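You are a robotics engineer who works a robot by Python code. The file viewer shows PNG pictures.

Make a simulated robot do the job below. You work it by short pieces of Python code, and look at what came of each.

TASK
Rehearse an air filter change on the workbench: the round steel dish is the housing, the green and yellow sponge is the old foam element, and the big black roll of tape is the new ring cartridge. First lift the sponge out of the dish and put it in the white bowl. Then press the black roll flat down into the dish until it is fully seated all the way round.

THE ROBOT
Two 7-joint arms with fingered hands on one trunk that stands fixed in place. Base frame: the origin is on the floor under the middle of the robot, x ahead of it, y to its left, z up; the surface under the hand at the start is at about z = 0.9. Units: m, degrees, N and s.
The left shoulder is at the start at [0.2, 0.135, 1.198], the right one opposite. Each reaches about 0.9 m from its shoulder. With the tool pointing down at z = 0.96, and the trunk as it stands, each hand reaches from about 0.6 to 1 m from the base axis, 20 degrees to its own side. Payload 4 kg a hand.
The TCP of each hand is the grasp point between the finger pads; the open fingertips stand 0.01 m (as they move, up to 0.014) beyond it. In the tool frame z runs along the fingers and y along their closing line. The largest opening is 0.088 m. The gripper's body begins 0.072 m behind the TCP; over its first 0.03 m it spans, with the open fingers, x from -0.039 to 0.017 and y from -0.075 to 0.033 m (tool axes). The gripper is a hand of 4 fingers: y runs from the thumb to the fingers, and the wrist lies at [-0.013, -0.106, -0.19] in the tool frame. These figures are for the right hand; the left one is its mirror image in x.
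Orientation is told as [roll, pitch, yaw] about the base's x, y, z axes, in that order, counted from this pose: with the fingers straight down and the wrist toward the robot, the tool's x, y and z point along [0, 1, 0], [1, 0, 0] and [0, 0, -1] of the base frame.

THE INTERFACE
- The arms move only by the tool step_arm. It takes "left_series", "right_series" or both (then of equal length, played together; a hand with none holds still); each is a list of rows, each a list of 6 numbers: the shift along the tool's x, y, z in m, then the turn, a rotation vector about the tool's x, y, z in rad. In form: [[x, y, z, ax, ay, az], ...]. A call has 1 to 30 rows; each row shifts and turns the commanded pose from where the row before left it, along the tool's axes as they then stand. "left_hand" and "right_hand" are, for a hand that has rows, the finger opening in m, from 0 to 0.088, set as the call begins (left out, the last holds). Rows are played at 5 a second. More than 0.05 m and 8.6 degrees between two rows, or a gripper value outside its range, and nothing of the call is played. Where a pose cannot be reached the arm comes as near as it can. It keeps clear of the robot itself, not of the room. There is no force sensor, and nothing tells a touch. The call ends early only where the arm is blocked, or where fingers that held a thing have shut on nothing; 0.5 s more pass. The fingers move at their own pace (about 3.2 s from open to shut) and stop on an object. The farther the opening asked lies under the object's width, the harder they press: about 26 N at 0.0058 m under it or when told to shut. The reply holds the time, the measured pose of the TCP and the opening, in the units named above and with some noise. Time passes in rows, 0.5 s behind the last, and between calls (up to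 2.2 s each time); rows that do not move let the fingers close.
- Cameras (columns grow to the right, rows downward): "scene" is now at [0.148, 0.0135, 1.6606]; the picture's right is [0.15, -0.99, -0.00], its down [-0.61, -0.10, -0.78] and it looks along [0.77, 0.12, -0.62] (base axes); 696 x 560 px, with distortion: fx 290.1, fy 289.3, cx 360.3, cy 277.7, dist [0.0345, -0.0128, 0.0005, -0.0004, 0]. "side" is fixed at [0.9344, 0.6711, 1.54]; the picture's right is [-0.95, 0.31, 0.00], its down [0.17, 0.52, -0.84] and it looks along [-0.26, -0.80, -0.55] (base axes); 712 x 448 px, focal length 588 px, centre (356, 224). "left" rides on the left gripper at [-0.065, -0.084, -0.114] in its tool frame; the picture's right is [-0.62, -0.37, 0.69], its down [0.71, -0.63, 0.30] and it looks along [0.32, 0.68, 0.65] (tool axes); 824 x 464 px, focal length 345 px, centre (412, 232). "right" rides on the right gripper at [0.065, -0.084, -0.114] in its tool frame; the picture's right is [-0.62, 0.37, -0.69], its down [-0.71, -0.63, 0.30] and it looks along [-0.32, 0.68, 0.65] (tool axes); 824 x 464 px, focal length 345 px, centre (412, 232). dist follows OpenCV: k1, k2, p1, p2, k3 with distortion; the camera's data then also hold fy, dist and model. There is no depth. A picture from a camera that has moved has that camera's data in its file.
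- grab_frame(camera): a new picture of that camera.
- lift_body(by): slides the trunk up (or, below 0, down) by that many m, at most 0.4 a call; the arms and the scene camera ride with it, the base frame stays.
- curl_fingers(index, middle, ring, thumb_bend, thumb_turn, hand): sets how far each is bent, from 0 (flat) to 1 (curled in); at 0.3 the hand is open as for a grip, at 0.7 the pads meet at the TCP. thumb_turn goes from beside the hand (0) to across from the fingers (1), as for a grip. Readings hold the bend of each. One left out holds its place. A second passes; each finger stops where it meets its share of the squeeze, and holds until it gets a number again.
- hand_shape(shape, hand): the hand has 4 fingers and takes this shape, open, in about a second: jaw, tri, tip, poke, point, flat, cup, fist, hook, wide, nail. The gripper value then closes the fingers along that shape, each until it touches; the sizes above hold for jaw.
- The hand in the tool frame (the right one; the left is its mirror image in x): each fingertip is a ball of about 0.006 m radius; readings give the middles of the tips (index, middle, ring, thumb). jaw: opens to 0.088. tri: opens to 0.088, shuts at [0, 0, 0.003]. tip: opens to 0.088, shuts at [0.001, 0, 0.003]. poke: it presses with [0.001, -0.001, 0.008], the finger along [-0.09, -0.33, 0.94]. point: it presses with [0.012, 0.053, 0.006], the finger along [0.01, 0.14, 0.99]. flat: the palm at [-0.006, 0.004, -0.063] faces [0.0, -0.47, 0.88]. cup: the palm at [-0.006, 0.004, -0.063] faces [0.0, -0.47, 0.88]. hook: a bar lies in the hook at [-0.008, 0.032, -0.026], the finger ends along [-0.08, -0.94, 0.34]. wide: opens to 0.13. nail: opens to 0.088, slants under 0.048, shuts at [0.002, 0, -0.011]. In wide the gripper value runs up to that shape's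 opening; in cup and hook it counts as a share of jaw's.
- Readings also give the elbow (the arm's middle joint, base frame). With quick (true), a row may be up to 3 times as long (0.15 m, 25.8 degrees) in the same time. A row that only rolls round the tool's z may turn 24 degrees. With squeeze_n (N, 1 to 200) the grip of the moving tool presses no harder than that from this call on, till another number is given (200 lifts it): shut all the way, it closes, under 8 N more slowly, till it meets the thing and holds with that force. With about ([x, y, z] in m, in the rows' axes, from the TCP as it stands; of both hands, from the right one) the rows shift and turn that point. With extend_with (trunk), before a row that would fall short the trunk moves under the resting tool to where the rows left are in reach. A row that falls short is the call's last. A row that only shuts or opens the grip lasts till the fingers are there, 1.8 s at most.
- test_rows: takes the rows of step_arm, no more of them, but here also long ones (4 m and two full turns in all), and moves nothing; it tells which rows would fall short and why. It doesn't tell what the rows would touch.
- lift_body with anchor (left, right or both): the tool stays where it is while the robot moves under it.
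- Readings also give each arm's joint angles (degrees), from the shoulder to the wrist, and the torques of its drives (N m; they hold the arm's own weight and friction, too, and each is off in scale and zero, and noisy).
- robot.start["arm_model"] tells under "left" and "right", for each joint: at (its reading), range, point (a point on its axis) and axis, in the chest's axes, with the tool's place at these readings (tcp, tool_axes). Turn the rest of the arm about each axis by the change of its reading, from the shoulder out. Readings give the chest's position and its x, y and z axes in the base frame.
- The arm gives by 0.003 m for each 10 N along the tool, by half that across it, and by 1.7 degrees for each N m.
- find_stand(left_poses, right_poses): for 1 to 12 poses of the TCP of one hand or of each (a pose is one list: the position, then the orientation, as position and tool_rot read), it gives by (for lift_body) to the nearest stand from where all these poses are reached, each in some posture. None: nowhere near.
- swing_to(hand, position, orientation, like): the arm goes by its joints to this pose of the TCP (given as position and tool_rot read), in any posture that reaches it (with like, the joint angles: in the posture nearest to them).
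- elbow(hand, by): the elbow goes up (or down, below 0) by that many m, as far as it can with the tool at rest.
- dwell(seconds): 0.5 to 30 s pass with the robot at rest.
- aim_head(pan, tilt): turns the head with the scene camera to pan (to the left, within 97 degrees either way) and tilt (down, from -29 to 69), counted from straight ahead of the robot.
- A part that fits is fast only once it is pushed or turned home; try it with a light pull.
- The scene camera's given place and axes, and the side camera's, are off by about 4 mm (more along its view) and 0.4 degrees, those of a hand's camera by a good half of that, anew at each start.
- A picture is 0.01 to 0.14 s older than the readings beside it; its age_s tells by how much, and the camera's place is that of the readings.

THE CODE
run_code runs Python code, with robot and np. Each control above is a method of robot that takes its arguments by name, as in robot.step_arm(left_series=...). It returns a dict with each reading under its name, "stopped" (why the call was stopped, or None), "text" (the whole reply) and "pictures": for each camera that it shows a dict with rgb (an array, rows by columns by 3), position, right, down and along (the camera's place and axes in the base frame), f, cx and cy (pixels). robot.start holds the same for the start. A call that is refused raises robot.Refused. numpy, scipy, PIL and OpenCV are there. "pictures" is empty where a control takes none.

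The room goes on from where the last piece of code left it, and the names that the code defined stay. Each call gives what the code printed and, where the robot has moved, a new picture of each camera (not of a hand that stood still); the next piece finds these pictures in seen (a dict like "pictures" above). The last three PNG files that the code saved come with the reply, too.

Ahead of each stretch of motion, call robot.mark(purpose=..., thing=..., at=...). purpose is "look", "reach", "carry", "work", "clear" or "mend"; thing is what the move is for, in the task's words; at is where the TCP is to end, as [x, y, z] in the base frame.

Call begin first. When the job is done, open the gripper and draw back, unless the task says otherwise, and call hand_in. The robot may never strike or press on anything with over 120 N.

Request:
begin()

```text
The code runs in /workdir/runs/start0.
time: 0.0
left_position: [0.6113, 0.2525, 1.2035]
left_tool_rot: [0.1, 0.3, 0.1]
left_opening: 0.0878
left_shape: jaw
left_bend: [0.3, 0.3, 0.3, 0.3, 0.97]
left_fingertips: [[-0.0047, 0.0486, 0.0019], [0.0085, 0.0505, 0.0031], [0.0239, 0.0497, 0.0007], [-0.0007, -0.0499, 0.0019]]
left_joint angles: [21.0, 2.6, -2.2, 124.2, 37.9, 22.9, -54.5]
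left_joint torques: [0.21, -8.0, 0.18, -5.85, 0.24, -0.26, 0.05]
left_elbow: [0.2489, 0.1541, 1.5539]
right_position: [0.6261, -0.1919, 1.2557]
right_tool_rot: [-0.1, 0.0, -0.1]
right_opening: 0.0878
right_shape: jaw
right_bend: [0.3, 0.3, 0.3, 0.3, 0.97]
right_fingertips: [[0.0051, 0.0488, 0.0017], [-0.0089, 0.05, 0.0033], [-0.0239, 0.0506, 0.0001], [-0.0007, -0.0493, 0.001]]
right_joint angles: [7.4, -1.8, -4.7, 119.1, 15.8, 27.2, -23.9]
right_joint torques: [-0.03, -6.53, 0.21, -6.35, 0.01, -0.44, 0.06]
right_elbow: [0.2243, -0.14, 1.5596]
trunk travel left (down, up): [-0.653, 0.117]
chest position: [0.2009, -0.0013, 1.1972]
chest axes: [[1.0, -0.0002, -0.0012], [0.0002, 1.0, 0.0], [0.0012, 0.0, 1.0]]
head pan, tilt: [8.9, 38.3]
at 0 s; pictures: scene, right, left, side
```

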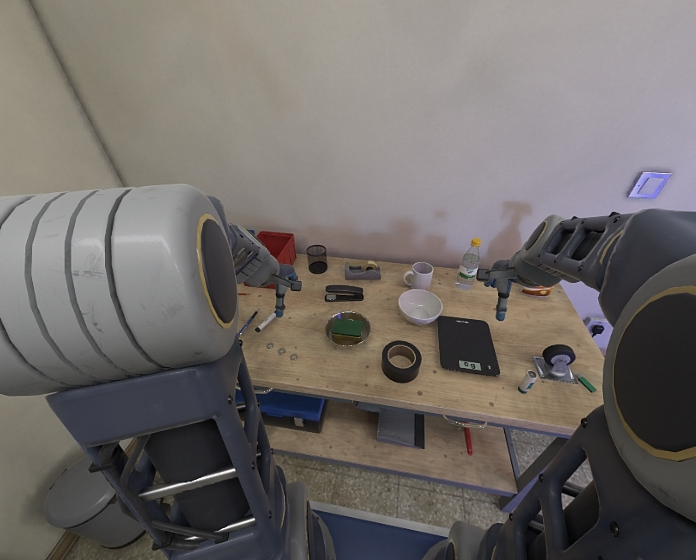

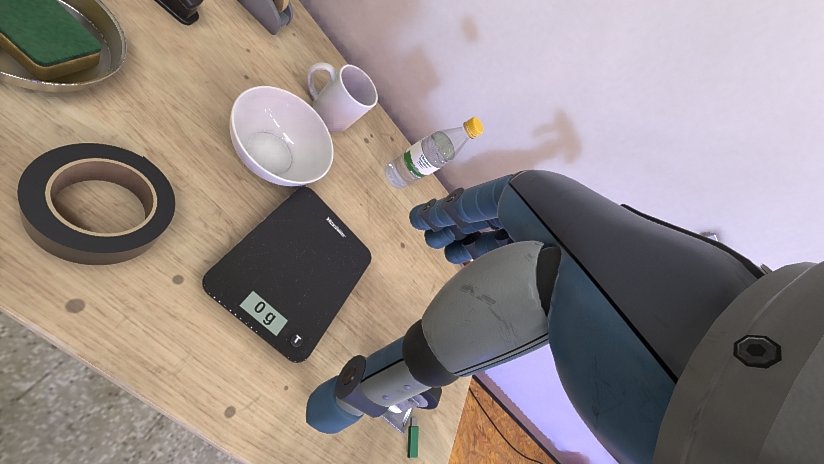

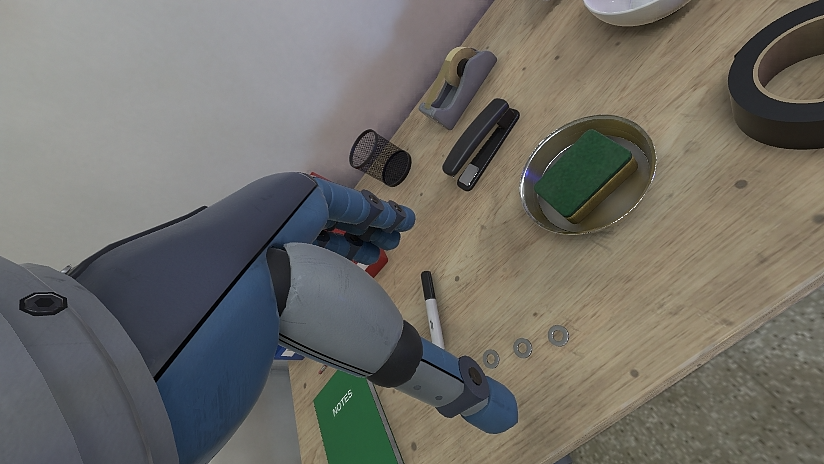

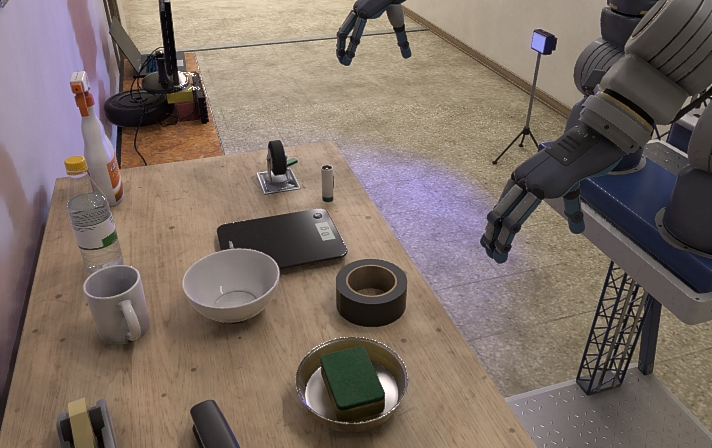

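```python
import numpy as np, cv2, pickle
from PIL import Image
S=robot.start
print(S.keys())
P0=S['pictures']
for k,v in P0.items():
    print(k,{a:(b if a!='rgb' else b.shape) for a,b in v.items()})
print(S['arm_model'])
def crop(p,box,s,name):
    im=Image.fromarray(p['rgb']).crop(box); im=im.resize((im.width*s,im.height*s),Image.BICUBIC); im.save(name)
crop(P0['side'],(270,240,430,440),6,'a.png')
crop(P0['left'],(490,0,824,260),4,'b.png')
crop(P0['right'],(0,0,350,290),4,'c.png')
```

```text
dict_keys(['stopped', 'text', 'time', 'left_position', 'left_tool_rot', 'left_opening', 'left_shape', 'left_bend', 'left_fingertips', 'left_joint angles', 'left_joint torques', 'left_elbow', 'right_position', 'right_tool_rot', 'right_opening', 'right_shape', 'right_bend', 'right_fingertips', 'right_joint angles', 'right_joint torques', 'right_elbow', 'trunk travel left (down, up)', 'chest position', 'chest axes', 'head pan, tilt', 'pictures', 'arm_model'])
scene {'position': array([0.148 , 0.0135, 1.6606]), 'right': array([ 1.543e-01, -9.880e-01, -1.000e-04]), 'down': array([-0.6137, -0.0957, -0.7837]), 'along': array([ 0.7743,  0.121 , -0.6211]), 'f': 290.1, 'cx': 360.3, 'cy': 277.7, 'fy': 289.3, 'dist': array([ 0.0345, -0.0128,  0.0005, -0.0004,  0.    ]), 'model': 'radial', 'age_s': 0.049, 'rgb': (560, 696, 3)}
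right {'position': array([ 0.5434, -0.1266,  1.3696]), 'right': array([ 0.3705, -0.6198,  0.6918]), 'down': array([-0.6301, -0.7149, -0.303 ]), 'along': array([ 0.6824, -0.3238, -0.6554]), 'f': 345.1, 'cx': 412.0, 'cy': 232.0, 'age_s': 0.042, 'rgb': (464, 824, 3)}
left {'position': array([0.5273, 0.189 , 1.3176]), 'right': array([-0.3692, -0.6195, -0.6927]), 'down': array([-0.6289,  0.7153, -0.3046]), 'along': array([ 0.6842,  0.3232, -0.6538]), 'f': 345.1, 'cx': 412.0, 'cy': 232.0, 'age_s': 0.041, 'rgb': (464, 824, 3)}
side {'position': array([0.9344, 0.6711, 1.54  ]), 'right': array([-0.952 ,  0.3061,  0.    ]), 'down': array([ 0.1682,  0.5233, -0.8354]), 'along': array([-0.2557, -0.7953, -0.5496]), 'f': 587.8, 'cx': 356.0, 'cy': 224.0, 'age_s': 0.021, 'rgb': (448, 712, 3)}
{'left': {'at': [21.01, 2.62, -2.22, 124.23, 37.89, 22.9, -54.52], 'range': [[-124.0, 124.0], [-84.0, 118.0], [-147.0, 147.0], [2.0, 147.0], [-164.0, 164.0], [-115.0, 115.0], [-172.0, 172.0]], 'point': [[-0.0013, 0.135, -0.1495], [-0.0014, 0.1349, 0.0005], [0.003, 0.1367, 0.1085], [0.0475, 0.1554, 0.3589], [0.1431, 0.1965, 0.3273], [0.303, 0.2653, 0.1972], [0.3452, 0.2653, 0.1414]], 'axis': [[-0.0012, 0.0, 1.0], [-0.3586, 0.9335, -0.0004], [-0.0414, -0.0163, -0.999], [-0.3945, 0.9189, 0.0013], [-0.7357, -0.3167, 0.5987], [-0.6495, 0.5807, -0.4908], [-0.6029, 0.0, 0.7978]], 'slides': [False, False, False, False, False, False, False], 'tcp': [0.4091, 0.2527, 0.0075], 'tool_axes': [[0.0003, 1.0, 0.0002], [1.0, -0.0003, 0.0014], [0.0014, 0.0002, -1.0]]}, 'right': {'at': [7.39, -1.83, -4.74, 119.12, 15.77, 27.21, -23.93], 'range': [[-124.0, 124.0], [-84.0, 118.0], [-147.0, 147.0], [2.0, 147.0], [-164.0, 164.0], [-115.0, 115.0], [-172.0, 172.0]], 'point': [[-0.0013, -0.135, -0.1495], [-0.0014, -0.1351, 0.0005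], [-0.005, -0.1346, 0.1086], [0.0228, -0.1414, 0.3619], [0.1283, -0.164, 0.3481], [0.3173, -0.2043, 0.2486], [0.3595, -0.2044, 0.1928]], 'axis': [[0.0012, 0.0, -1.0], [0.1287, 0.9917, 0.0002], [-0.0329, 0.0041, 0.9994], [0.2102, 0.9776, 0.0029], [0.8696, -0.1856, -0.4575], [0.3238, 0.914, 0.2446], [0.6029, -0.0001, -0.7978]], 'slides': [False, False, False, False, False, False, False], 'tcp': [0.4235, -0.1918, 0.059], 'tool_axes': [[0.0002, 1.0, 0.0], [1.0, -0.0002, 0.0014], [0.0014, 0.0, -1.0]]}}
at 0 s; pictures: a.png, b.png, c.png
```

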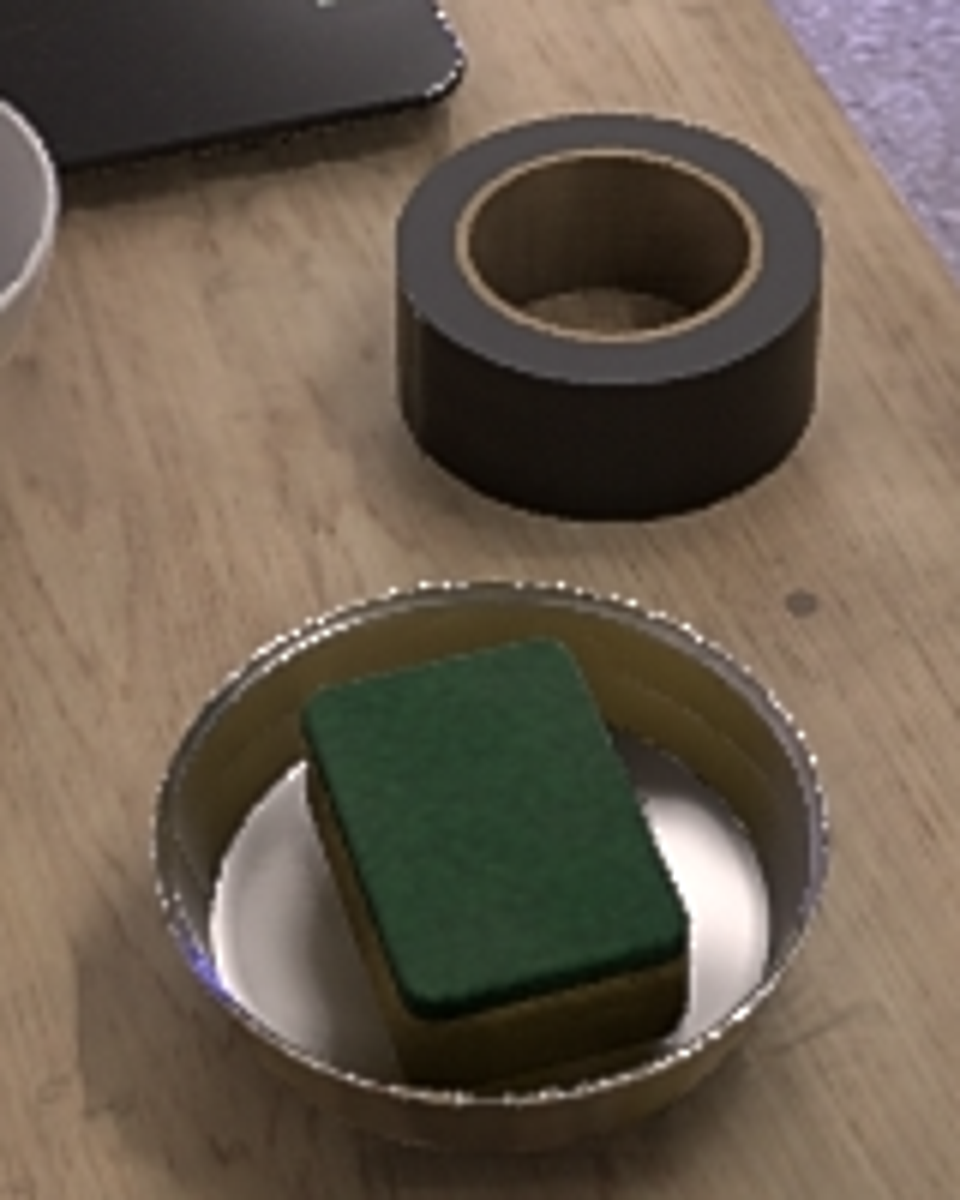

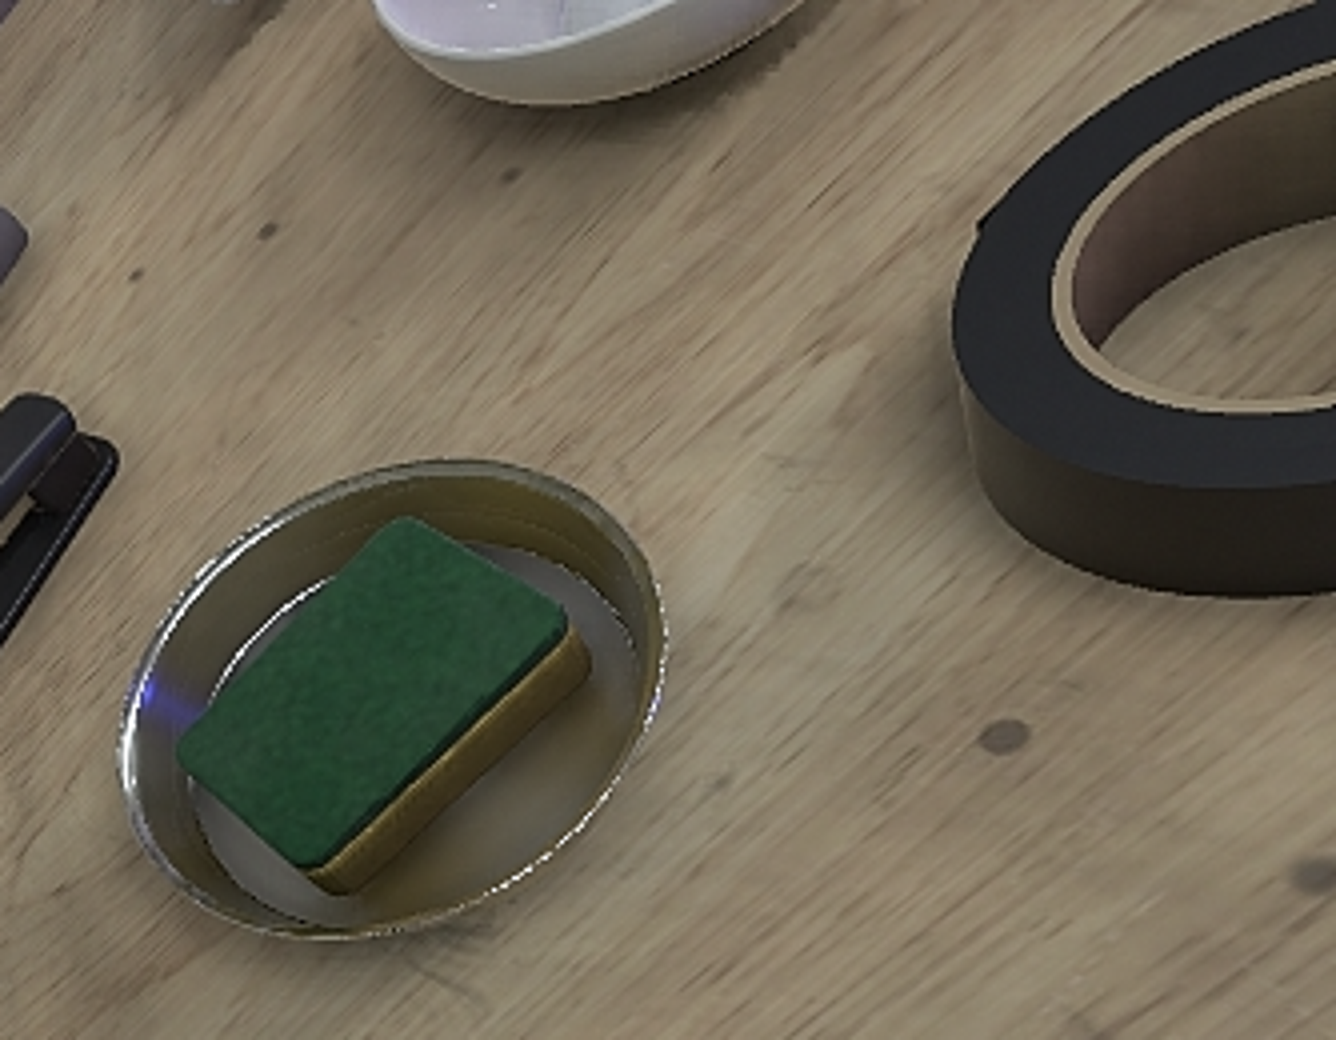

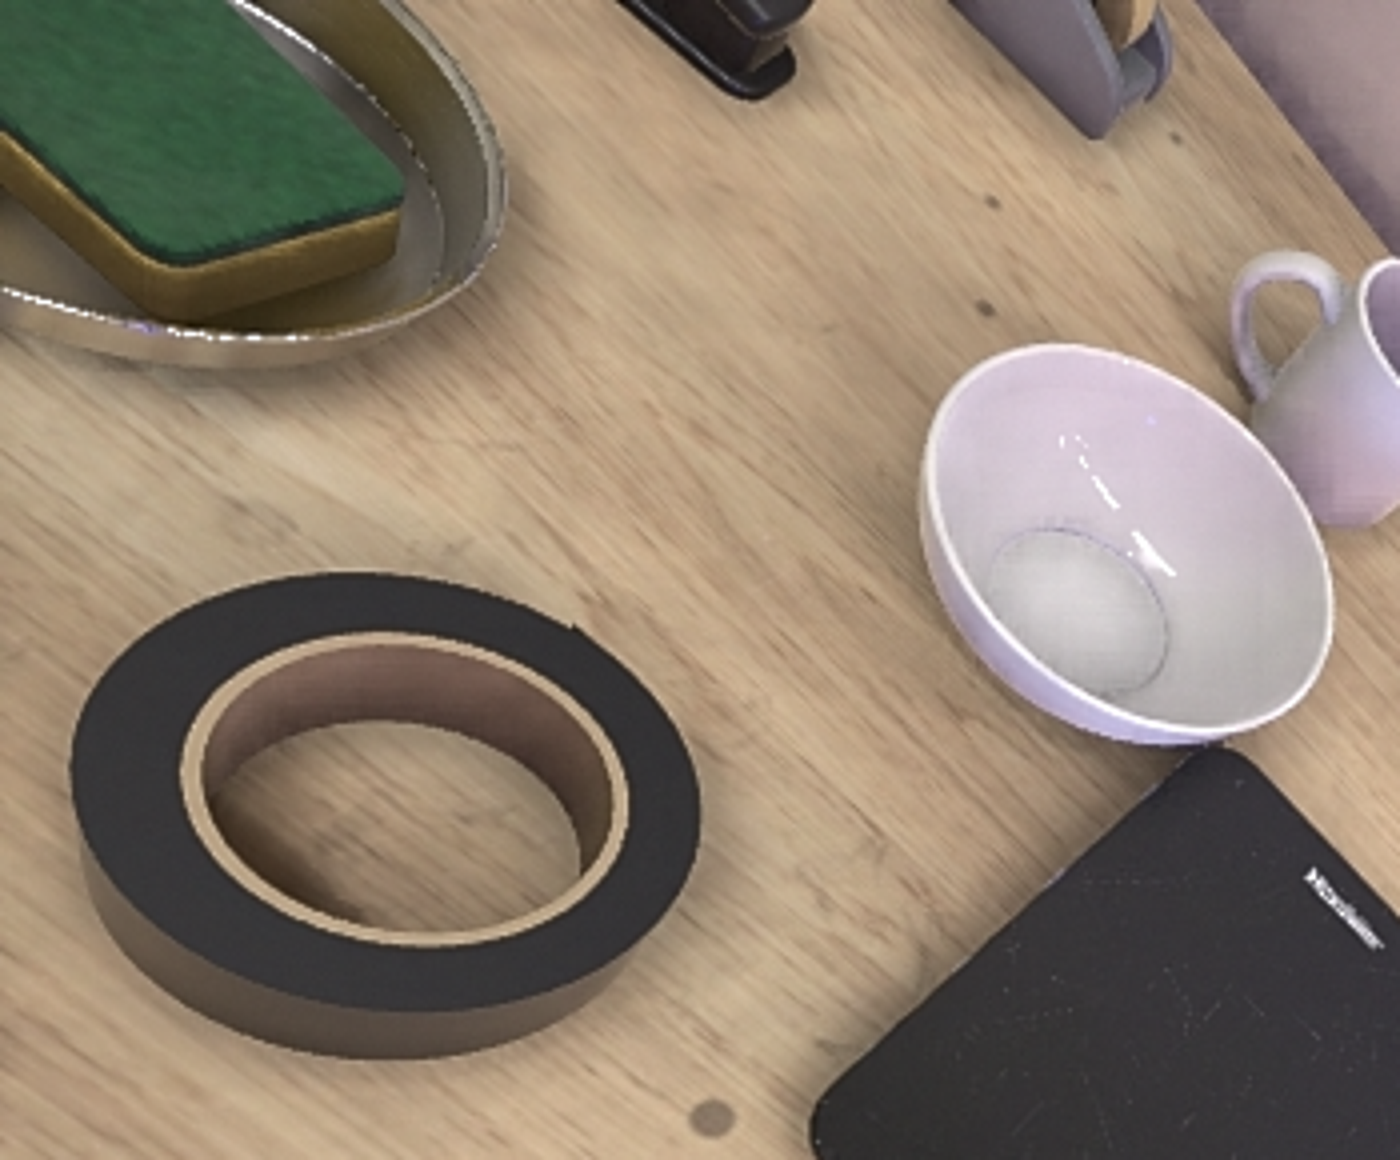

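```python
from scipy.optimize import least_squares
from scipy.spatial.transform import Rotation as Rot
def ray(p,uv):
    u,v=uv
    if 'dist' in p and p.get('dist') is not None:
        K=np.array([[p['f'],0,p['cx']],[0,p['fy'],p['cy']],[0,0,1]])
        x,y=cv2.undistortPoints(np.array([[[u,v]]],float),K,np.array(p['dist']))[0,0]
    else:
        x=(u-p['cx'])/p['f']; y=(v-p['cy'])/p['f']
    d=x*np.array(p['right'])+y*np.array(p['down'])+np.array(p['along'])
    return np.array(p['position']),d/np.linalg.norm(d)
def proj(p,X):
    X=np.atleast_2d(X)-np.array(p['position'])
    c=np.stack([X@p['right'],X@p['down'],X@p['along']],1)
    if 'dist' in p and p.get('dist') is not None:
        K=np.array([[p['f'],0,p['cx']],[0,p['fy'],p['cy']],[0,0,1]])
        return cv2.projectPoints(c,np.zeros(3),np.zeros(3),K,np.array(p['dist']))[0][:,0]
    return np.stack([p['cx']+p['f']*c[:,0]/c[:,2],p['cy']+p['f']*c[:,1]/c[:,2]],1)
def onz(p,uv,z):
    o,d=ray(p,uv); return o+d*(z-o[2])/d[2]
def tri(obs):
    A=np.zeros((3,3));b=np.zeros(3)
    for p,uv in obs:
        o,d=ray(p,uv);M=np.eye(3)-np.outer(d,d);A+=M;b+=M@o
    X=np.linalg.solve(A,b)
    return X,[np.round(proj(p,X)[0]-uv,1) for p,uv in obs]
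np.set_printoptions(precision=4,suppress=True)
sd=lambda u,v:(P0['side'],np.array([270+u/6,240+v/6]))
lf=lambda u,v:(P0['left'],np.array([490+u/4,v/4]))
rt=lambda u,v:(P0['right'],np.array([u/4,v/4]))
print('K1',tri([sd(801,603),lf(1005,737)]))
print('K2',tri([lf(267,231),rt(992,202)]))
print('K3',tri([lf(510,176),rt(985,308)]))
print('K5',tri([lf(137,274),rt(1176,137)]))
print('sp far-right',tri([sd(298,692),lf(405,510),rt(412,195)]))
print('sp near-right',tri([sd(562,633),lf(574,615),rt(160,265)]))
print('sp near-left',tri([sd(692,925),lf(308,868)]))
print('sp far-left',tri([sd(415,1010),lf(170,748)]))
def fitc(obs,x0):
    def res(x):
        r=[]
        for p,uv in obs:
            X=onz(p,uv,x[2]); r.append(np.hypot(X[0]-x[0],X[1]-x[1])-x[3])
        return r
    s=least_squares(res,x0); return s.x,np.round(np.array(s.fun)*1000,1)
ro=[sd(*a) for a in [(397,250),(610,113),(822,250),(610,384),(450,160),(770,160),(450,337),(770,338)]]+[lf(*a) for a in [(952,320),(1240,488),(1150,78),(1050,447),(1300,6)]]+[rt(*a) for a in [(72,770),(350,572),(701,815),(430,1012),(150,628),(620,955),(180,935)]]
print('roll top outer',fitc(ro,[.65,-.02,.95,.06]))
ri=[sd(*a) for a in [(468,245),(610,158),(751,245),(610,332)]]+[lf(*a) for a in [(1073,295),(1250,398),(1200,133)]]+[rt(*a) for a in [(203,775),(380,644),(612,800),(430,933)]]
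print('roll top inner',fitc(ri,[.65,-.02,.95,.04]))
do=[sd(*a) for a in [(153,840),(490,580),(829,840),(490,1104),(260,650),(720,650)]]+[lf(*a) for a in [(117,760),(450,458),(668,640),(320,940),(250,530),(550,860)]]+[rt(*a) for a in [(507,190),(250,339),(10,292),(440,45)]]
print('dish rim outer',fitc(do,[.72,.15,.94,.07]))
```

```text
K1 (array([0.6653, 0.0685, 0.8954]), [array([-0.8, -0.6]), array([-0. ,  1.6])])
K2 (array([0.9494, 0.0454, 0.9464]), [array([-9.4, -7.2]), array([-8.3,  8.1])])
K3 (array([0.8813, 0.0083, 0.9638]), [array([-17.3, -15. ]), array([-16.5,  13. ])])
K5 (array([1.0678, 0.0555, 0.9087]), [array([-15.6, -17.1]), array([-18.3,  13.5])])
sp far-right (array([0.8046, 0.1045, 0.944 ]), [array([ 0.2, -1.2]), array([-2.2,  1.8]), array([1.3, 1.9])])
sp near-right (array([0.7415, 0.1052, 0.9438]), [array([-0.2, -1.1]), array([-1.7,  1.6]), array([0.8, 1.4])])
sp near-left (array([0.7423, 0.195 , 0.9415]), [array([-0.5, -0.4]), array([0. , 0.7])])
sp far-left (array([0.8058, 0.1965, 0.9409]), [array([-1.3, -1.2]), array([0.1, 1.7])])
roll top outer (array([ 0.6856, -0.0251,  0.947 ,  0.0568]), array([-1.1, -1. ,  1.1,  2.1, -2.7,  0.6,  0.8,  1.7, -2.6, -1.9,  0.7,
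       -4.3,  2.8,  0.4,  1.8,  1. ,  0. ,  1.6,  0.3, -1.2]))
roll top inner (array([ 0.6855, -0.0249,  0.9467,  0.0371]), array([-0.3, -1.5,  1.9,  1.1, -2.8, -2.7,  0.8,  0.4,  2. ,  1. ,  0.1]))
dish rim outer (array([0.7743, 0.1525, 0.9404, 0.0748]), array([-0.8, -0.8,  0.8,  1.8, -0.9, -0.5, -2.2,  2.6,  3.2, -1.3,  0.2,
        1.6,  0. , -2.5, -2.2,  0.9]))
at 0 s; pictures: none, as the robot has not moved
```

```python
def topview(p,z,xr=(0.55,1.05),yr=(-0.25,0.35),res=0.001):
    xs=np.arange(xr[1],xr[0],-res); ys=np.arange(yr[1],yr[0],-res)
    X,Y=np.meshgrid(xs,ys,indexing='ij')
    pts=np.stack([X.ravel(),Y.ravel(),np.full(X.size,z)],1)
    uv=proj(p,pts)-0.5
    bad=((pts-p['position'])@p['along'])<0.01
    uv[bad]=-10
    return cv2.remap(p['rgb'],uv[:,0].reshape(X.shape).astype('f4'),uv[:,1].reshape(X.shape).astype('f4'),cv2.INTER_CUBIC)
def avg(cam,n=6):
    fr=[robot.grab_frame(camera=cam)['pictures'][cam] for i in range(n)]
    p=dict(fr[0]); p['rgb']=np.mean([f['rgb'] for f in fr],0).round().astype('u1')
    for k in ['position','right','down','along']: p[k]=np.mean([f[k] for f in fr],0)
    return p
A0={c:avg(c) for c in ['scene','side','left','right']}
for c in A0: print(c,A0[c]['position'],A0[c]['along'],P0[c]['position'],P0[c]['along'])
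T={c:topview(A0[c],0.897) for c in A0}
Image.fromarray(np.vstack([np.hstack([T['scene'],T['side']]),np.hstack([T['left'],T['right']])])).save('a.png')
```

```text
scene [0.148  0.0135 1.6606] [ 0.7743  0.121  -0.6211] [0.148  0.0135 1.6606] [ 0.7743  0.121  -0.6211]
side [0.9344 0.6711 1.54  ] [-0.2557 -0.7953 -0.5496] [0.9344 0.6711 1.54  ] [-0.2557 -0.7953 -0.5496]
left [0.5273 0.189  1.3176] [ 0.6842  0.3232 -0.6538] [0.5273 0.189  1.3176] [ 0.6842  0.3232 -0.6538]
right [ 0.5434 -0.1266  1.3696] [ 0.6824 -0.3238 -0.6554] [ 0.5434 -0.1266  1.3696] [ 0.6824 -0.3238 -0.6554]
at 0 s; pictures: a.png
```

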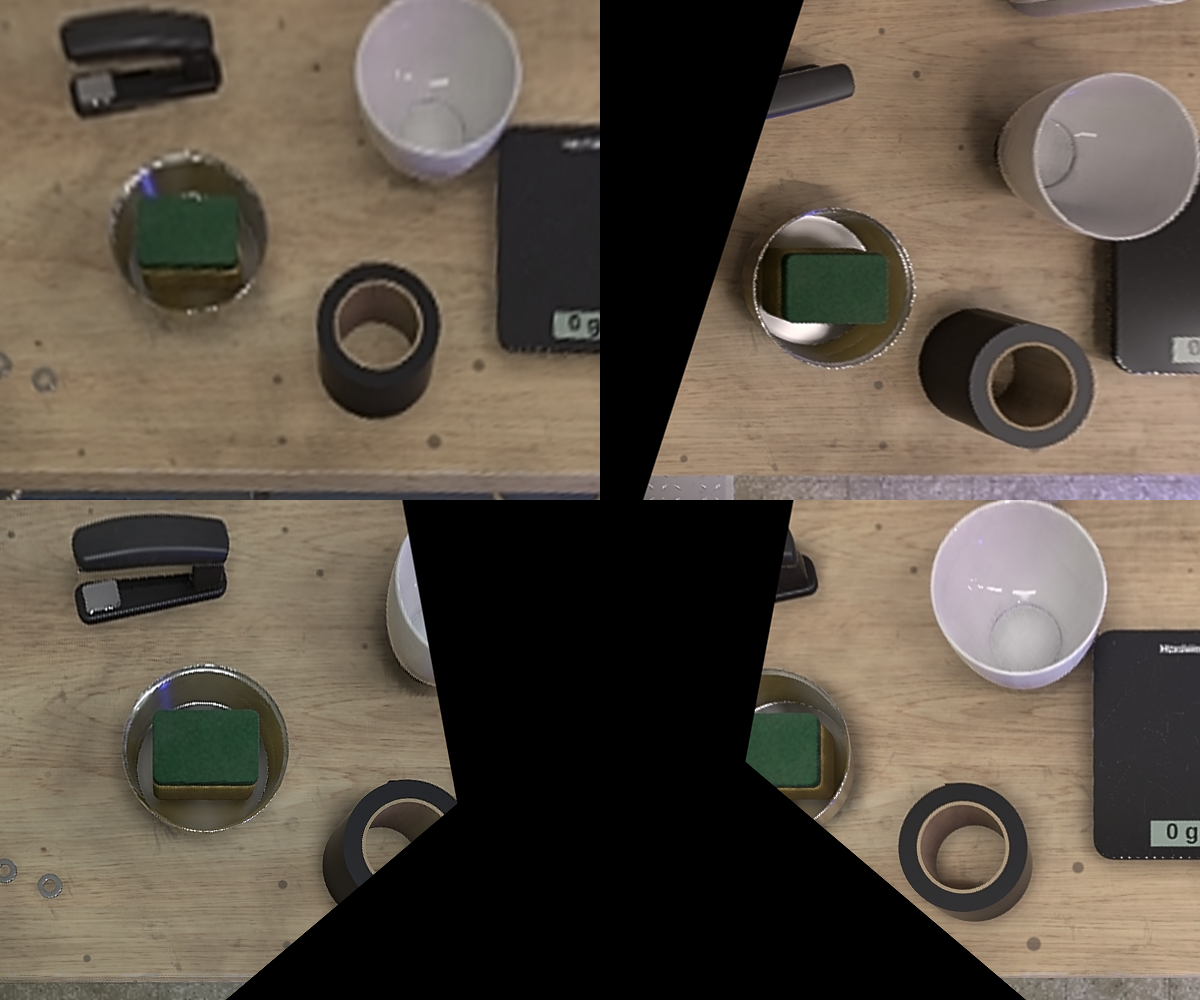

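```python
def blob(p,xy,z=0.897,w=0.013):
    # dark blob centre near xy
    c=np.array(xy,float)
    for it in range(2):
        t=topview(p,z,(c[0]-w,c[0]+w),(c[1]-w,c[1]+w),0.00025).astype(float).sum(2)
        if t.min()==0: return None
        g=cv2.GaussianBlur(t,(0,0),6)
        i,j=np.unravel_index(g.argmin(),g.shape)
        bg=np.median(t); g2=cv2.GaussianBlur(t,(0,0),2)
        th=(bg+g2[i,j])/2
        n,lab=cv2.connectedComponents((g2<th).astype('u1'))
        m=lab==lab[i,j]; wt=(th-g2)*m
        I,J=np.indices(t.shape)
        c=np.array([c[0]+w-(I*wt).sum()/wt.sum()*0.00025,c[1]+w-(J*wt).sum()/wt.sum()*0.00025])
    return c
def tv(u,v): return (1.05-v*0.001,0.35-u*0.001)
kn={'a':dict(scene=(317,67),side=(316,74),left=(319,73),right=(315,69)),
'b':dict(side=(281,31),left=(282,30),right=(278,27)),
'c':dict(scene=(277,379),side=(278,385),left=(282,384)),
'd':dict(scene=(434,441),right=(433,443)),
'e':dict(scene=(478,365),right=(478,367)),
'f':dict(scene=(282,440),side=(282,445)),
'g':dict(scene=(82,452),side=(84,458),left=(87,458)),
'h':dict(side=(361,147),left=(365,147),right=(360,143)),
}
OB=[]
for k,d in kn.items():
    for c,uv in d.items():
        b=blob(A0[c],tv(*uv),w=0.011 if k in 'de' else 0.008)
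        print(k,c,b)
        if b is not None: OB.append((k,c,proj(A0[c],[*b,0.897])[0]))
```

```text
a scene [0.9827 0.0338]
a side [0.9761 0.0338]
a left [0.9775 0.0303]
a right [0.9803 0.0365]
b side [1.0192 0.0687]
b left [1.0207 0.0653]
b right [1.0236 0.0718]
c scene [0.6707 0.0731]
c side [0.6654 0.0719]
c left [0.666  0.0678]
d scene [ 0.6082 -0.0836]
d right [ 0.606  -0.0832]
e scene [ 0.685  -0.1282]
e right [ 0.6829 -0.1275]
f scene [0.6095 0.0681]
f side [0.6043 0.0675]
g scene [0.5975 0.2688]
g side [0.5914 0.2666]
g left [0.5918 0.2634]
h side [ 0.9029 -0.0107]
h left [ 0.9041 -0.0147]
h right [ 0.8989 -0.0021]
at 0 s; pictures: none, as the robot has not moved
```

```python
from scipy.ndimage import map_coordinates, gaussian_filter1d
OB=[o for o in OB if not (o[0]=='h' and o[1]=='right')]
def circ(c,n=72,a0=0,a1=360):
    a=np.radians(np.linspace(a0,a1,n,endpoint=False))
    return np.stack([c[0]+c[3]*np.cos(a),c[1]+c[3]*np.sin(a),np.full(n,c[2])],1)
def edges(p,c,n=48,w=4,sign=0,a0=0,a1=360,minG=6):
    X=circ(c,n,a0,a1); uv=proj(p,X)
    X2=circ(c,n,a0+0.5,a1+0.5); t=proj(p,X2)-uv; t/=np.linalg.norm(t,axis=1)[:,None]
    nn=np.stack([t[:,1],-t[:,0]],1); cc=proj(p,[c[:3]])[0]
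    nn*=np.sign(((uv-cc)*nn).sum(1))[:,None]
    g=p['rgb'].astype(float).mean(2); H,W=g.shape; out=[]
    s=np.arange(-w,w+.01,.1)
    for q,m in zip(uv,nn):
        if not(w+1<q[0]<W-w-1 and w+1<q[1]<H-w-1): continue
        pts=q+s[:,None]*m
        pr=map_coordinates(g,[pts[:,1]-.5,pts[:,0]-.5],order=3)
        d=gaussian_filter1d(pr,4,order=1)*10
        e=np.abs(d) if sign==0 else d*sign
        i=e.argmax()
        if e[i]>minG and 2<i<len(s)-3: out.append(pts[i])
    return np.array(out)
def adj(p,d):
    q=dict(p); R=Rot.from_rotvec(d[3:]).as_matrix()
    q['position']=np.array(p['position'])+d[:3]
    for k in ['right','down','along']: q[k]=R@np.array(p[k])
    return q
cams=['scene','side','left','right']; ks=sorted({o[0] for o in OB})
def BA(circs,E):
    names=list(circs)
    x0=np.concatenate([np.zeros(24),[0.897]]+[onz(A0[[o for o in OB if o[0]==k][0][1]],[o for o in OB if o[0]==k][0][2],0.897)[:2] for k in ks]+[circs[n] for n in names])
    def un(x):
        C={c:adj(A0[c],x[6*i:6*i+6]) for i,c in enumerate(cams)}
        K={k:np.array([*x[25+2*i:27+2*i],x[24]]) for i,k in enumerate(ks)}
        o=25+2*len(ks)
        return C,K,{n:x[o+4*i:o+4*i+4] for i,n in enumerate(names)}
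    def res(x):
        C,K,Ci=un(x); r=[]
        for i,c in enumerate(cams):
            f=1 if i<2 else 0.55
            r+=list(x[6*i:6*i+3]/(0.003*f))+list(x[6*i+3:6*i+6]/np.radians(0.3*f))
        for k,c,uv in OB: r+=list((proj(C[c],K[k])[0]-uv)/0.25)
        for (n,c),pts in E.items():
            p=C[c]; ci=Ci[n]
            X=np.array([onz(p,uv,ci[2]) for uv in pts]); d=X[:,:2]-ci[:2]
            e=(np.linalg.norm(d,axis=1)-ci[3])/(0.002 if c=='scene' else 0.001)
            r+=list(np.sign(e)*np.sqrt(2*(np.sqrt(1+(2*e)**2)-1))/2)
        return np.array(r)
    s=least_squares(res,x0,x_scale=0.001)
    return un(s.x),s
(C,K,Ci),s=BA({}, {})
print(s.x[:24].reshape(4,6),s.x[24],np.abs(s.fun).max())
def rem(obs): 
    return [(C[[c for c in cams if P0[c] is p][0]],uv) for p,uv in obs]
rto=fitc(rem(ro),[.65,-.02,.95,.06]); rti=fitc(rem(ri),[.65,-.02,.95,.04]); dro=fitc(rem(do),[.72,.15,.94,.07])
print(rto,rti,dro,sep='\n')
```

```text
[[-0.0002 -0.0009 -0.0008 -0.003   0.0012  0.0029]
 [-0.     -0.0013 -0.0002 -0.0023  0.0011  0.0009]
 [ 0.0005  0.0014  0.0005  0.0013 -0.0012  0.0004]
 [-0.0004 -0.0008 -0.0002 -0.0012  0.0008 -0.0009]] 0.9003646360690335 0.869628255991252
(array([ 0.685 , -0.0263,  0.9485,  0.0571]), array([-0.5,  0.4, -0.3,  0.5, -1.2,  0.5,  0.3, -0.3,  0.3,  0.4, -0.3,
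       -0.9,  0.3,  0. ,  0.2,  0.3,  0.4,  0.5,  0.4, -1. ]))
(array([ 0.6849, -0.0262,  0.9483,  0.0375]), array([ 0.2, -0.5,  0.3, -0.5,  0. , -0.1, -0.3, -0.1,  0.5,  0.2,  0.3]))
(array([0.7737, 0.1518, 0.9422, 0.0749]), array([-0.1,  0.5, -0.5,  0.4,  0.6, -0.5,  0.3,  0.1,  0.3, -0.1, -0.2,
        0.6,  0.1, -0.4, -0.4, -0.8]))
at 0 s; pictures: none, as the robot has not moved
```

```python
for n,o in dict(fr=[sd(298,692),lf(405,510),rt(412,195)],nr=[sd(562,633),lf(574,615),rt(160,265)],nl=[sd(692,925),lf(308,868)],fl=[sd(415,1010),lf(170,748)]).items():
    print(n,tri(rem(o)))
print('sp bottom nl',tri(rem([sd(688,1035),lf(345,900)])))
fl=[sd(*a) for a in [(210,930),(230,850),(300,765),(768,920),(745,835),(700,778),(225,1000)]]+[lf(*a) for a in [(215,700),(260,632),(328,580),(540,555),(600,595),(632,645),(205,845),(250,897),(310,923)]]+[rt(*a) for a in [(320,50),(390,120),(440,220)]]
print('floor',fitc(rem(fl),[.77,.15,.9,.06]))
crop(A0['side'],(170,235,295,335),8,'a.png')
crop(A0['scene'],(310,275,460,395),8,'b.png')
t=np.hstack([topview(C[c],0.944,(0.68,0.87),(0.06,0.25),0.0004) for c in ['side','left','right']])
Image.fromarray(t).save('c.png')
```

```text
fr (array([0.8047, 0.104 , 0.945 ]), [array([0.5, 0.1]), array([0. , 0.3]), array([1.1, 0. ])])
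nr (array([0.7416, 0.1047, 0.9448]), [array([0.1, 0.2]), array([ 0.9, -0. ]), array([ 0.5, -0.7])])
nl (array([0.7424, 0.196 , 0.9457]), [array([0.4, 0.3]), array([-0. , -0.5])])
fl (array([0.8056, 0.1975, 0.945 ]), [array([-0.5, -0.4]), array([0. , 0.7])])
sp bottom nl (array([0.7439, 0.1972, 0.9132]), [array([-0.4, -0.3]), array([0. , 0.5])])
floor (array([0.7741, 0.1516, 0.9124, 0.0633]), array([ 0. , -0.4,  0.2, -0.7, -0.3,  0.2,  0. , -1.3, -0.2, -0.1,  0.5,
        0.1,  0.3,  0.9,  0.5, -0.3,  1.1, -0.2, -0.3]))
at 0 s; pictures: a.png, b.png, c.png
```

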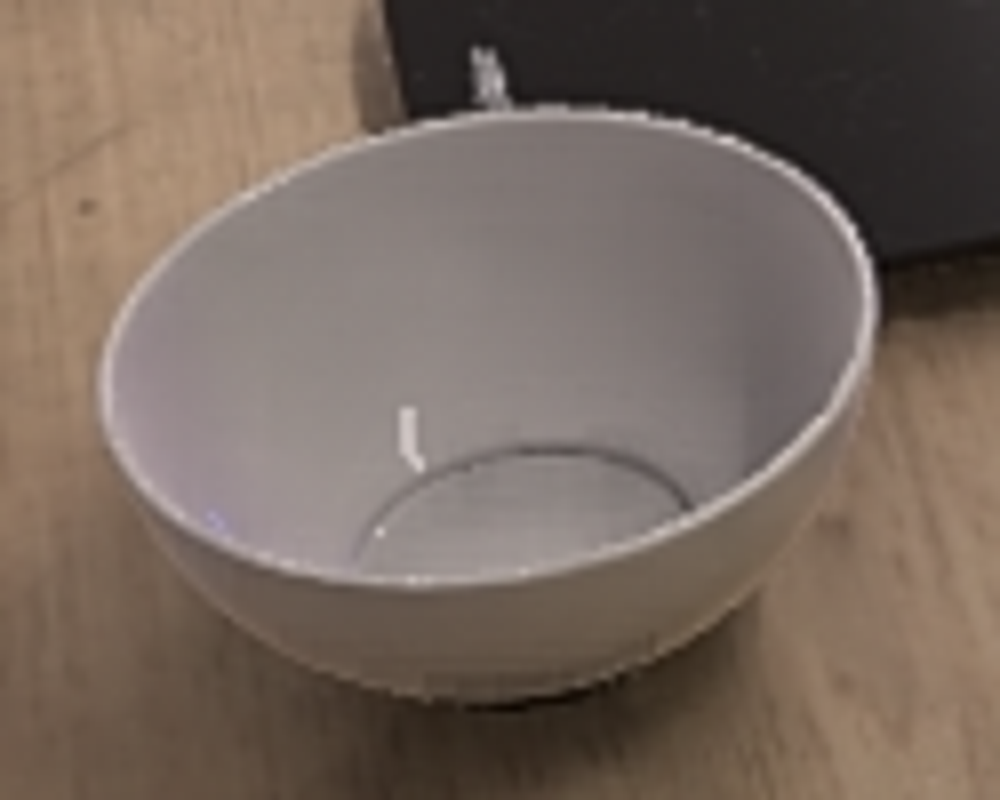

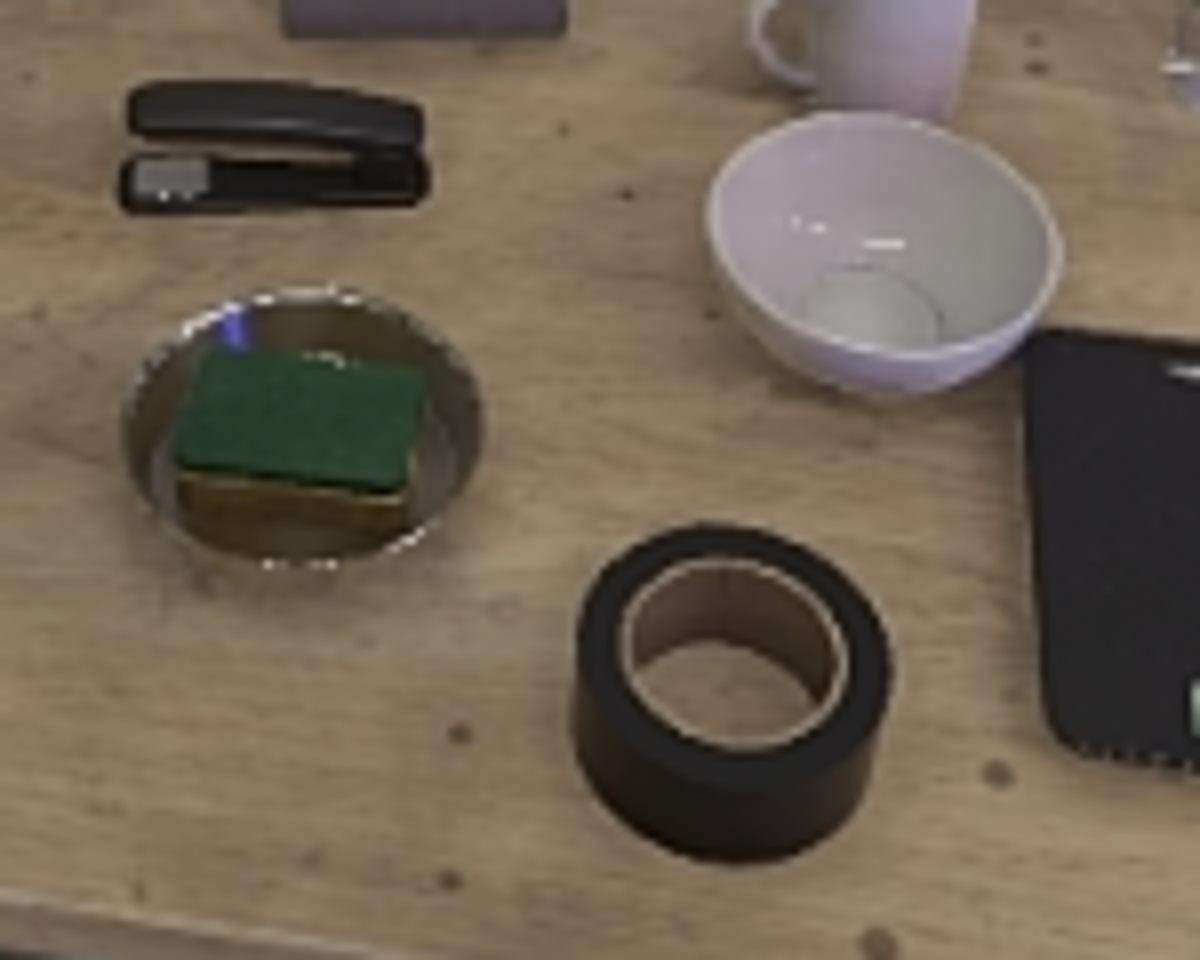

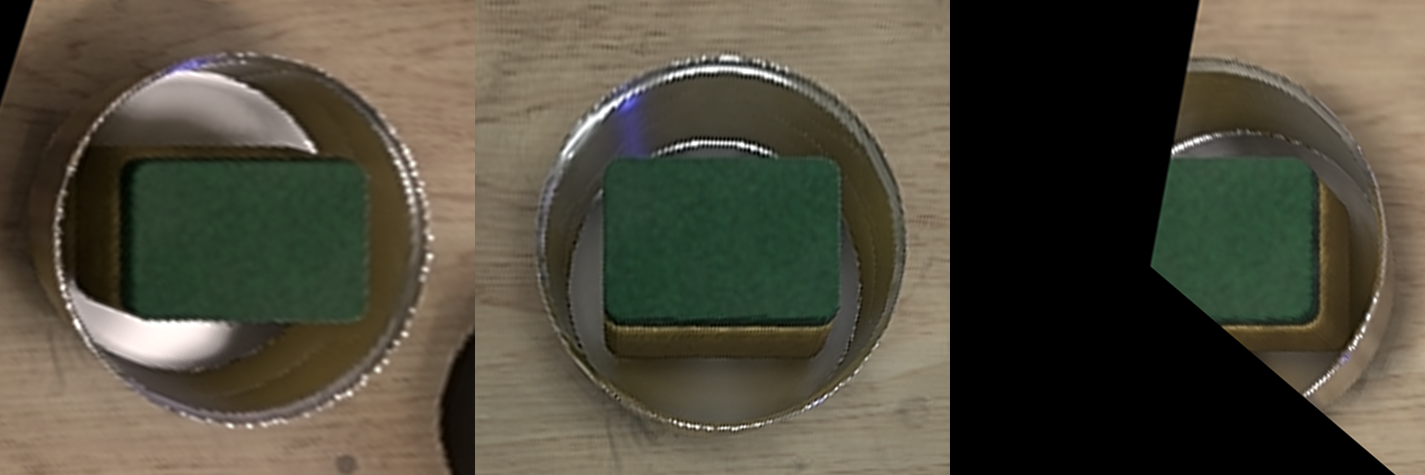

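```python
sb=lambda u,v:(C['side'],np.array([170+u/8,235+v/8]))
sc=lambda u,v:(C['scene'],np.array([310+u/8,275+v/8]))
rr=lambda u,v:(C['right'],np.array([u/4,v/4]))
bo=[sb(*a) for a in [(100,385),(550,106),(878,300),(420,590),(250,190),(800,170),(700,528),(200,538)]]+[sc(*a) for a in [(705,210),(865,112),(1064,255),(900,362)]]+[rr(*a) for a in [(925,475),(1060,343),(1335,600),(1200,733),(1220,412),(1030,665)]]
print('bowl rim',fitc(bo,[.9,-.08,.97,.075]))
bf=[sb(*a) for a in [(540,449),(690,505),(400,495),(355,555)]]+[rr(*a) for a in [(1050,529),(1167,630),(1125,693),(990,575),(1130,562)]]+[sc(*a) for a in [(865,266),(941,320)]]
print('bowl floor',fitc(bf,[.9,-.08,.91,.035]))
R0=np.array([[0,1,0],[1,0,0],[0,0,-1.]]).T
def RM(rpy): return Rot.from_euler('xyz',rpy,degrees=True).as_matrix()@R0
def RPY(R): return Rot.from_matrix(R@R0.T).as_euler('xyz',degrees=True)
AM=S['arm_model']
CH=np.array(S['chest position'])
def fk(h,q,ch=None):
    m=AM[h]; R=np.eye(3); t=np.zeros(3); pts=[]
    for i in range(7):
        a=np.array(m['axis'][i]);a/=np.linalg.norm(a); p=np.array(m['point'][i])
        pts.append(R@p+t)
        Ri=Rot.from_rotvec(a*np.radians(q[i]-m['at'][i])).as_matrix()
        t=t+R@(p-Ri@p); R=R@Ri
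    ch=CH if ch is None else ch
    return R@np.array(m['tcp'])+t+ch, R@np.array(m['tool_axes']).T, np.array(pts)+ch
print(fk('left',S['left_joint angles']))
print(robot.find_stand(left_poses=[[0.774,0.145,0.928,0,0,0],[0.9,-0.08,0.95,0,0,-30],[0.9,-0.08,0.95,0,0,0]])['text'])
print(robot.find_stand(right_poses=[[0.685,-0.026,0.93,0,0,0],[0.774,0.152,0.94,0,0,30],[0.82,0.152,0.94,0,0,0]])['text'])
```

```text
bowl rim (array([ 0.8981, -0.0786,  0.968 ,  0.0753]), array([-0.5,  0.6, -0.8,  0.1, -1. , -0. ,  0.3, -0.3,  0.4,  2.3,  0.8,
        2.3, -1. ,  0.4,  0.3, -1.4, -1.7, -0.7]))
bowl floor (array([ 0.8987, -0.0784,  0.9108,  0.0344]), array([-0.6,  0.6,  0.1, -0.1, -0.4, -0.3,  0.4, -0.2, -0.2,  1.2, -0.3]))
(array([0.6102, 0.2512, 1.2051]), array([[ 0.0004,  1.    ,  0.0023],
       [ 1.    , -0.0004,  0.0002],
       [ 0.0002,  0.0023, -1.    ]]), array([[0.1996, 0.1337, 1.0477],
       [0.1995, 0.1336, 1.1977],
       [0.2039, 0.1354, 1.3057],
       [0.2483, 0.154 , 1.5561],
       [0.3439, 0.1951, 1.5246],
       [0.504 , 0.2639, 1.3947],
       [0.5462, 0.2638, 1.3389]]))
by: 0.0
by: 0.0
at 0 s; pictures: scene, side
```

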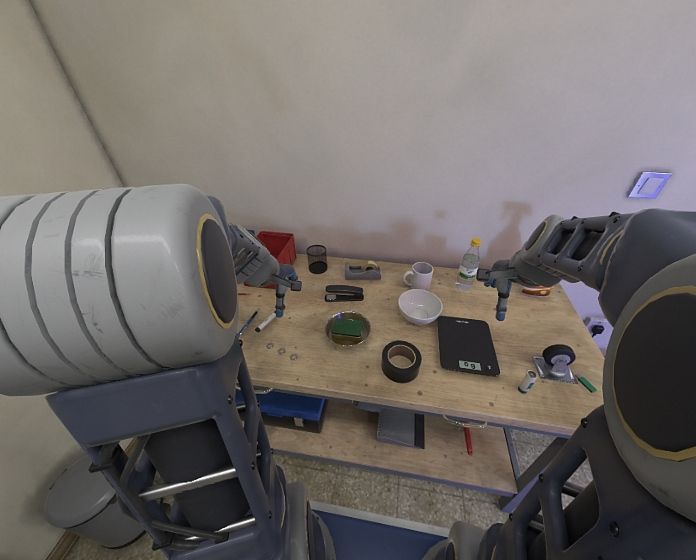

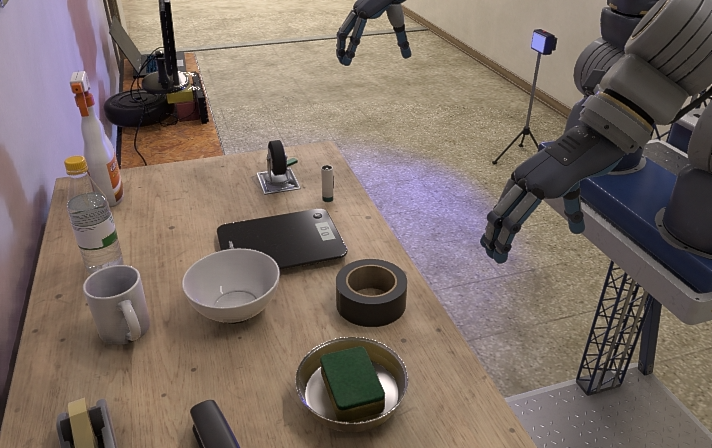

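```python
from scipy.interpolate import PchipInterpolator, CubicSpline
cmd={h:(np.array(S[h+'_position']),RM(S[h+'_tool_rot'])) for h in ['left','right']}
def to_rows(start,poses):
    p,R=start; rows=[]
    for q,Q in poses:
        rows.append([float(v) for v in np.r_[R.T@(q-p),Rot.from_matrix(R.T@Q).as_rotvec()]]); p,R=q,Q
    return rows
def bez(ctrl,t):
    c=[np.array(x,float) for x in ctrl]
    while len(c)>1: c=[a*(1-t)+b*t for a,b in zip(c[:-1],c[1:])]
    return c[0]
def path(start,ctrl,rpy,n,rot=(0,1)):
    p,R=start; Q=RM(rpy) if rpy is not None else R
    rv=Rot.from_matrix(R.T@Q).as_rotvec()
    ts=np.linspace(0,1,400); pts=np.array([bez([p]+list(ctrl),t) for t in ts])
    L=np.r_[0,np.cumsum(np.linalg.norm(np.diff(pts,axis=0),axis=1))]+ts*1e-9
    out=[]
    for i in range(1,n+1):
        u=i/n; s=0.5-0.5*np.cos(np.pi*u)
        t=np.interp(s*L[-1],L,ts); f=np.clip((s-rot[0])/(rot[1]-rot[0]),0,1)
        out.append((bez([p]+list(ctrl),t),R@Rot.from_rotvec(rv*f).as_matrix()))
    return out
def show(r,h='left'):
    print('t',r['time'],'stopped',r['stopped'])
    for k in ['position','tool_rot','opening','shape','bend','fingertips','joint angles','joint torques']: print(' ',k,r[h+'_'+k])
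    print('  chest',r['chest position'],' cmd',cmd[h][0],RPY(cmd[h][1]))
def play(h,poses,hand=None,**kw):
    a={h+'_series':to_rows(cmd[h],poses)}
    if hand is not None: a[h+'_hand']=hand
    r=robot.step_arm(**a,**kw); cmd[h]=poses[-1]; show(r,h); return r
def test(h,poses):
    print(robot.test_rows(**{h+'_series':to_rows(cmd[h],poses)})['text'])
W=lambda x,y,z,yaw=0:(np.array([x,y,z]),RM([0,0,yaw]))
test('left',[W(.774,.147,1.0),W(.774,.147,.932),W(.774,.147,1.03),W(.898,-.08,1.03,-20),W(.898,-.08,.95,-20),W(.898,-.08,1.03,-20),W(.685,-.03,1.02,-20),W(.685,-.03,.92,-20),W(.685,-.03,1.02,-20),W(.774,.15,1.02,-10),W(.774,.15,.92,-10)])
robot.mark(purpose='reach',thing='sponge',at=[0.774,0.147,0.932])
ps=path(cmd['left'],[(0.76,0.156,1.12),(0.774,0.147,0.99)],[0,0,0],11)
r=play('left',ps,0.082)
```

```text
every row is in reach
left fingertips at the last pose, as now bent (base frame): [[0.822, 0.136, 0.92], [0.826, 0.15, 0.919], [0.828, 0.163, 0.922], [0.726, 0.158, 0.921]]
t 3.2 stopped None
  position [0.7733, 0.1467, 0.9917]
  tool_rot [0.2, -0.1, -0.1]
  opening 0.0788
  shape jaw
  bend [0.33, 0.33, 0.33, 0.34, 0.98]
  fingertips [[-0.0043, 0.0471, 0.0027], [0.009, 0.0476, 0.0036], [0.0234, 0.0473, -0.0001], [0.0004, -0.0471, 0.0016]]
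  joint angles [11.8, 43.2, 11.6, 106.7, 33.9, -7.9, -41.1]
  joint torques [0.36, -17.54, 1.36, -4.05, 0.01, -0.41, 0.09]
  chest [0.2013, -0.0013, 1.1972]  cmd [0.774 0.147 0.99 ] [-0.  0. -0.]
at 3 s; pictures: scene, left, side
```

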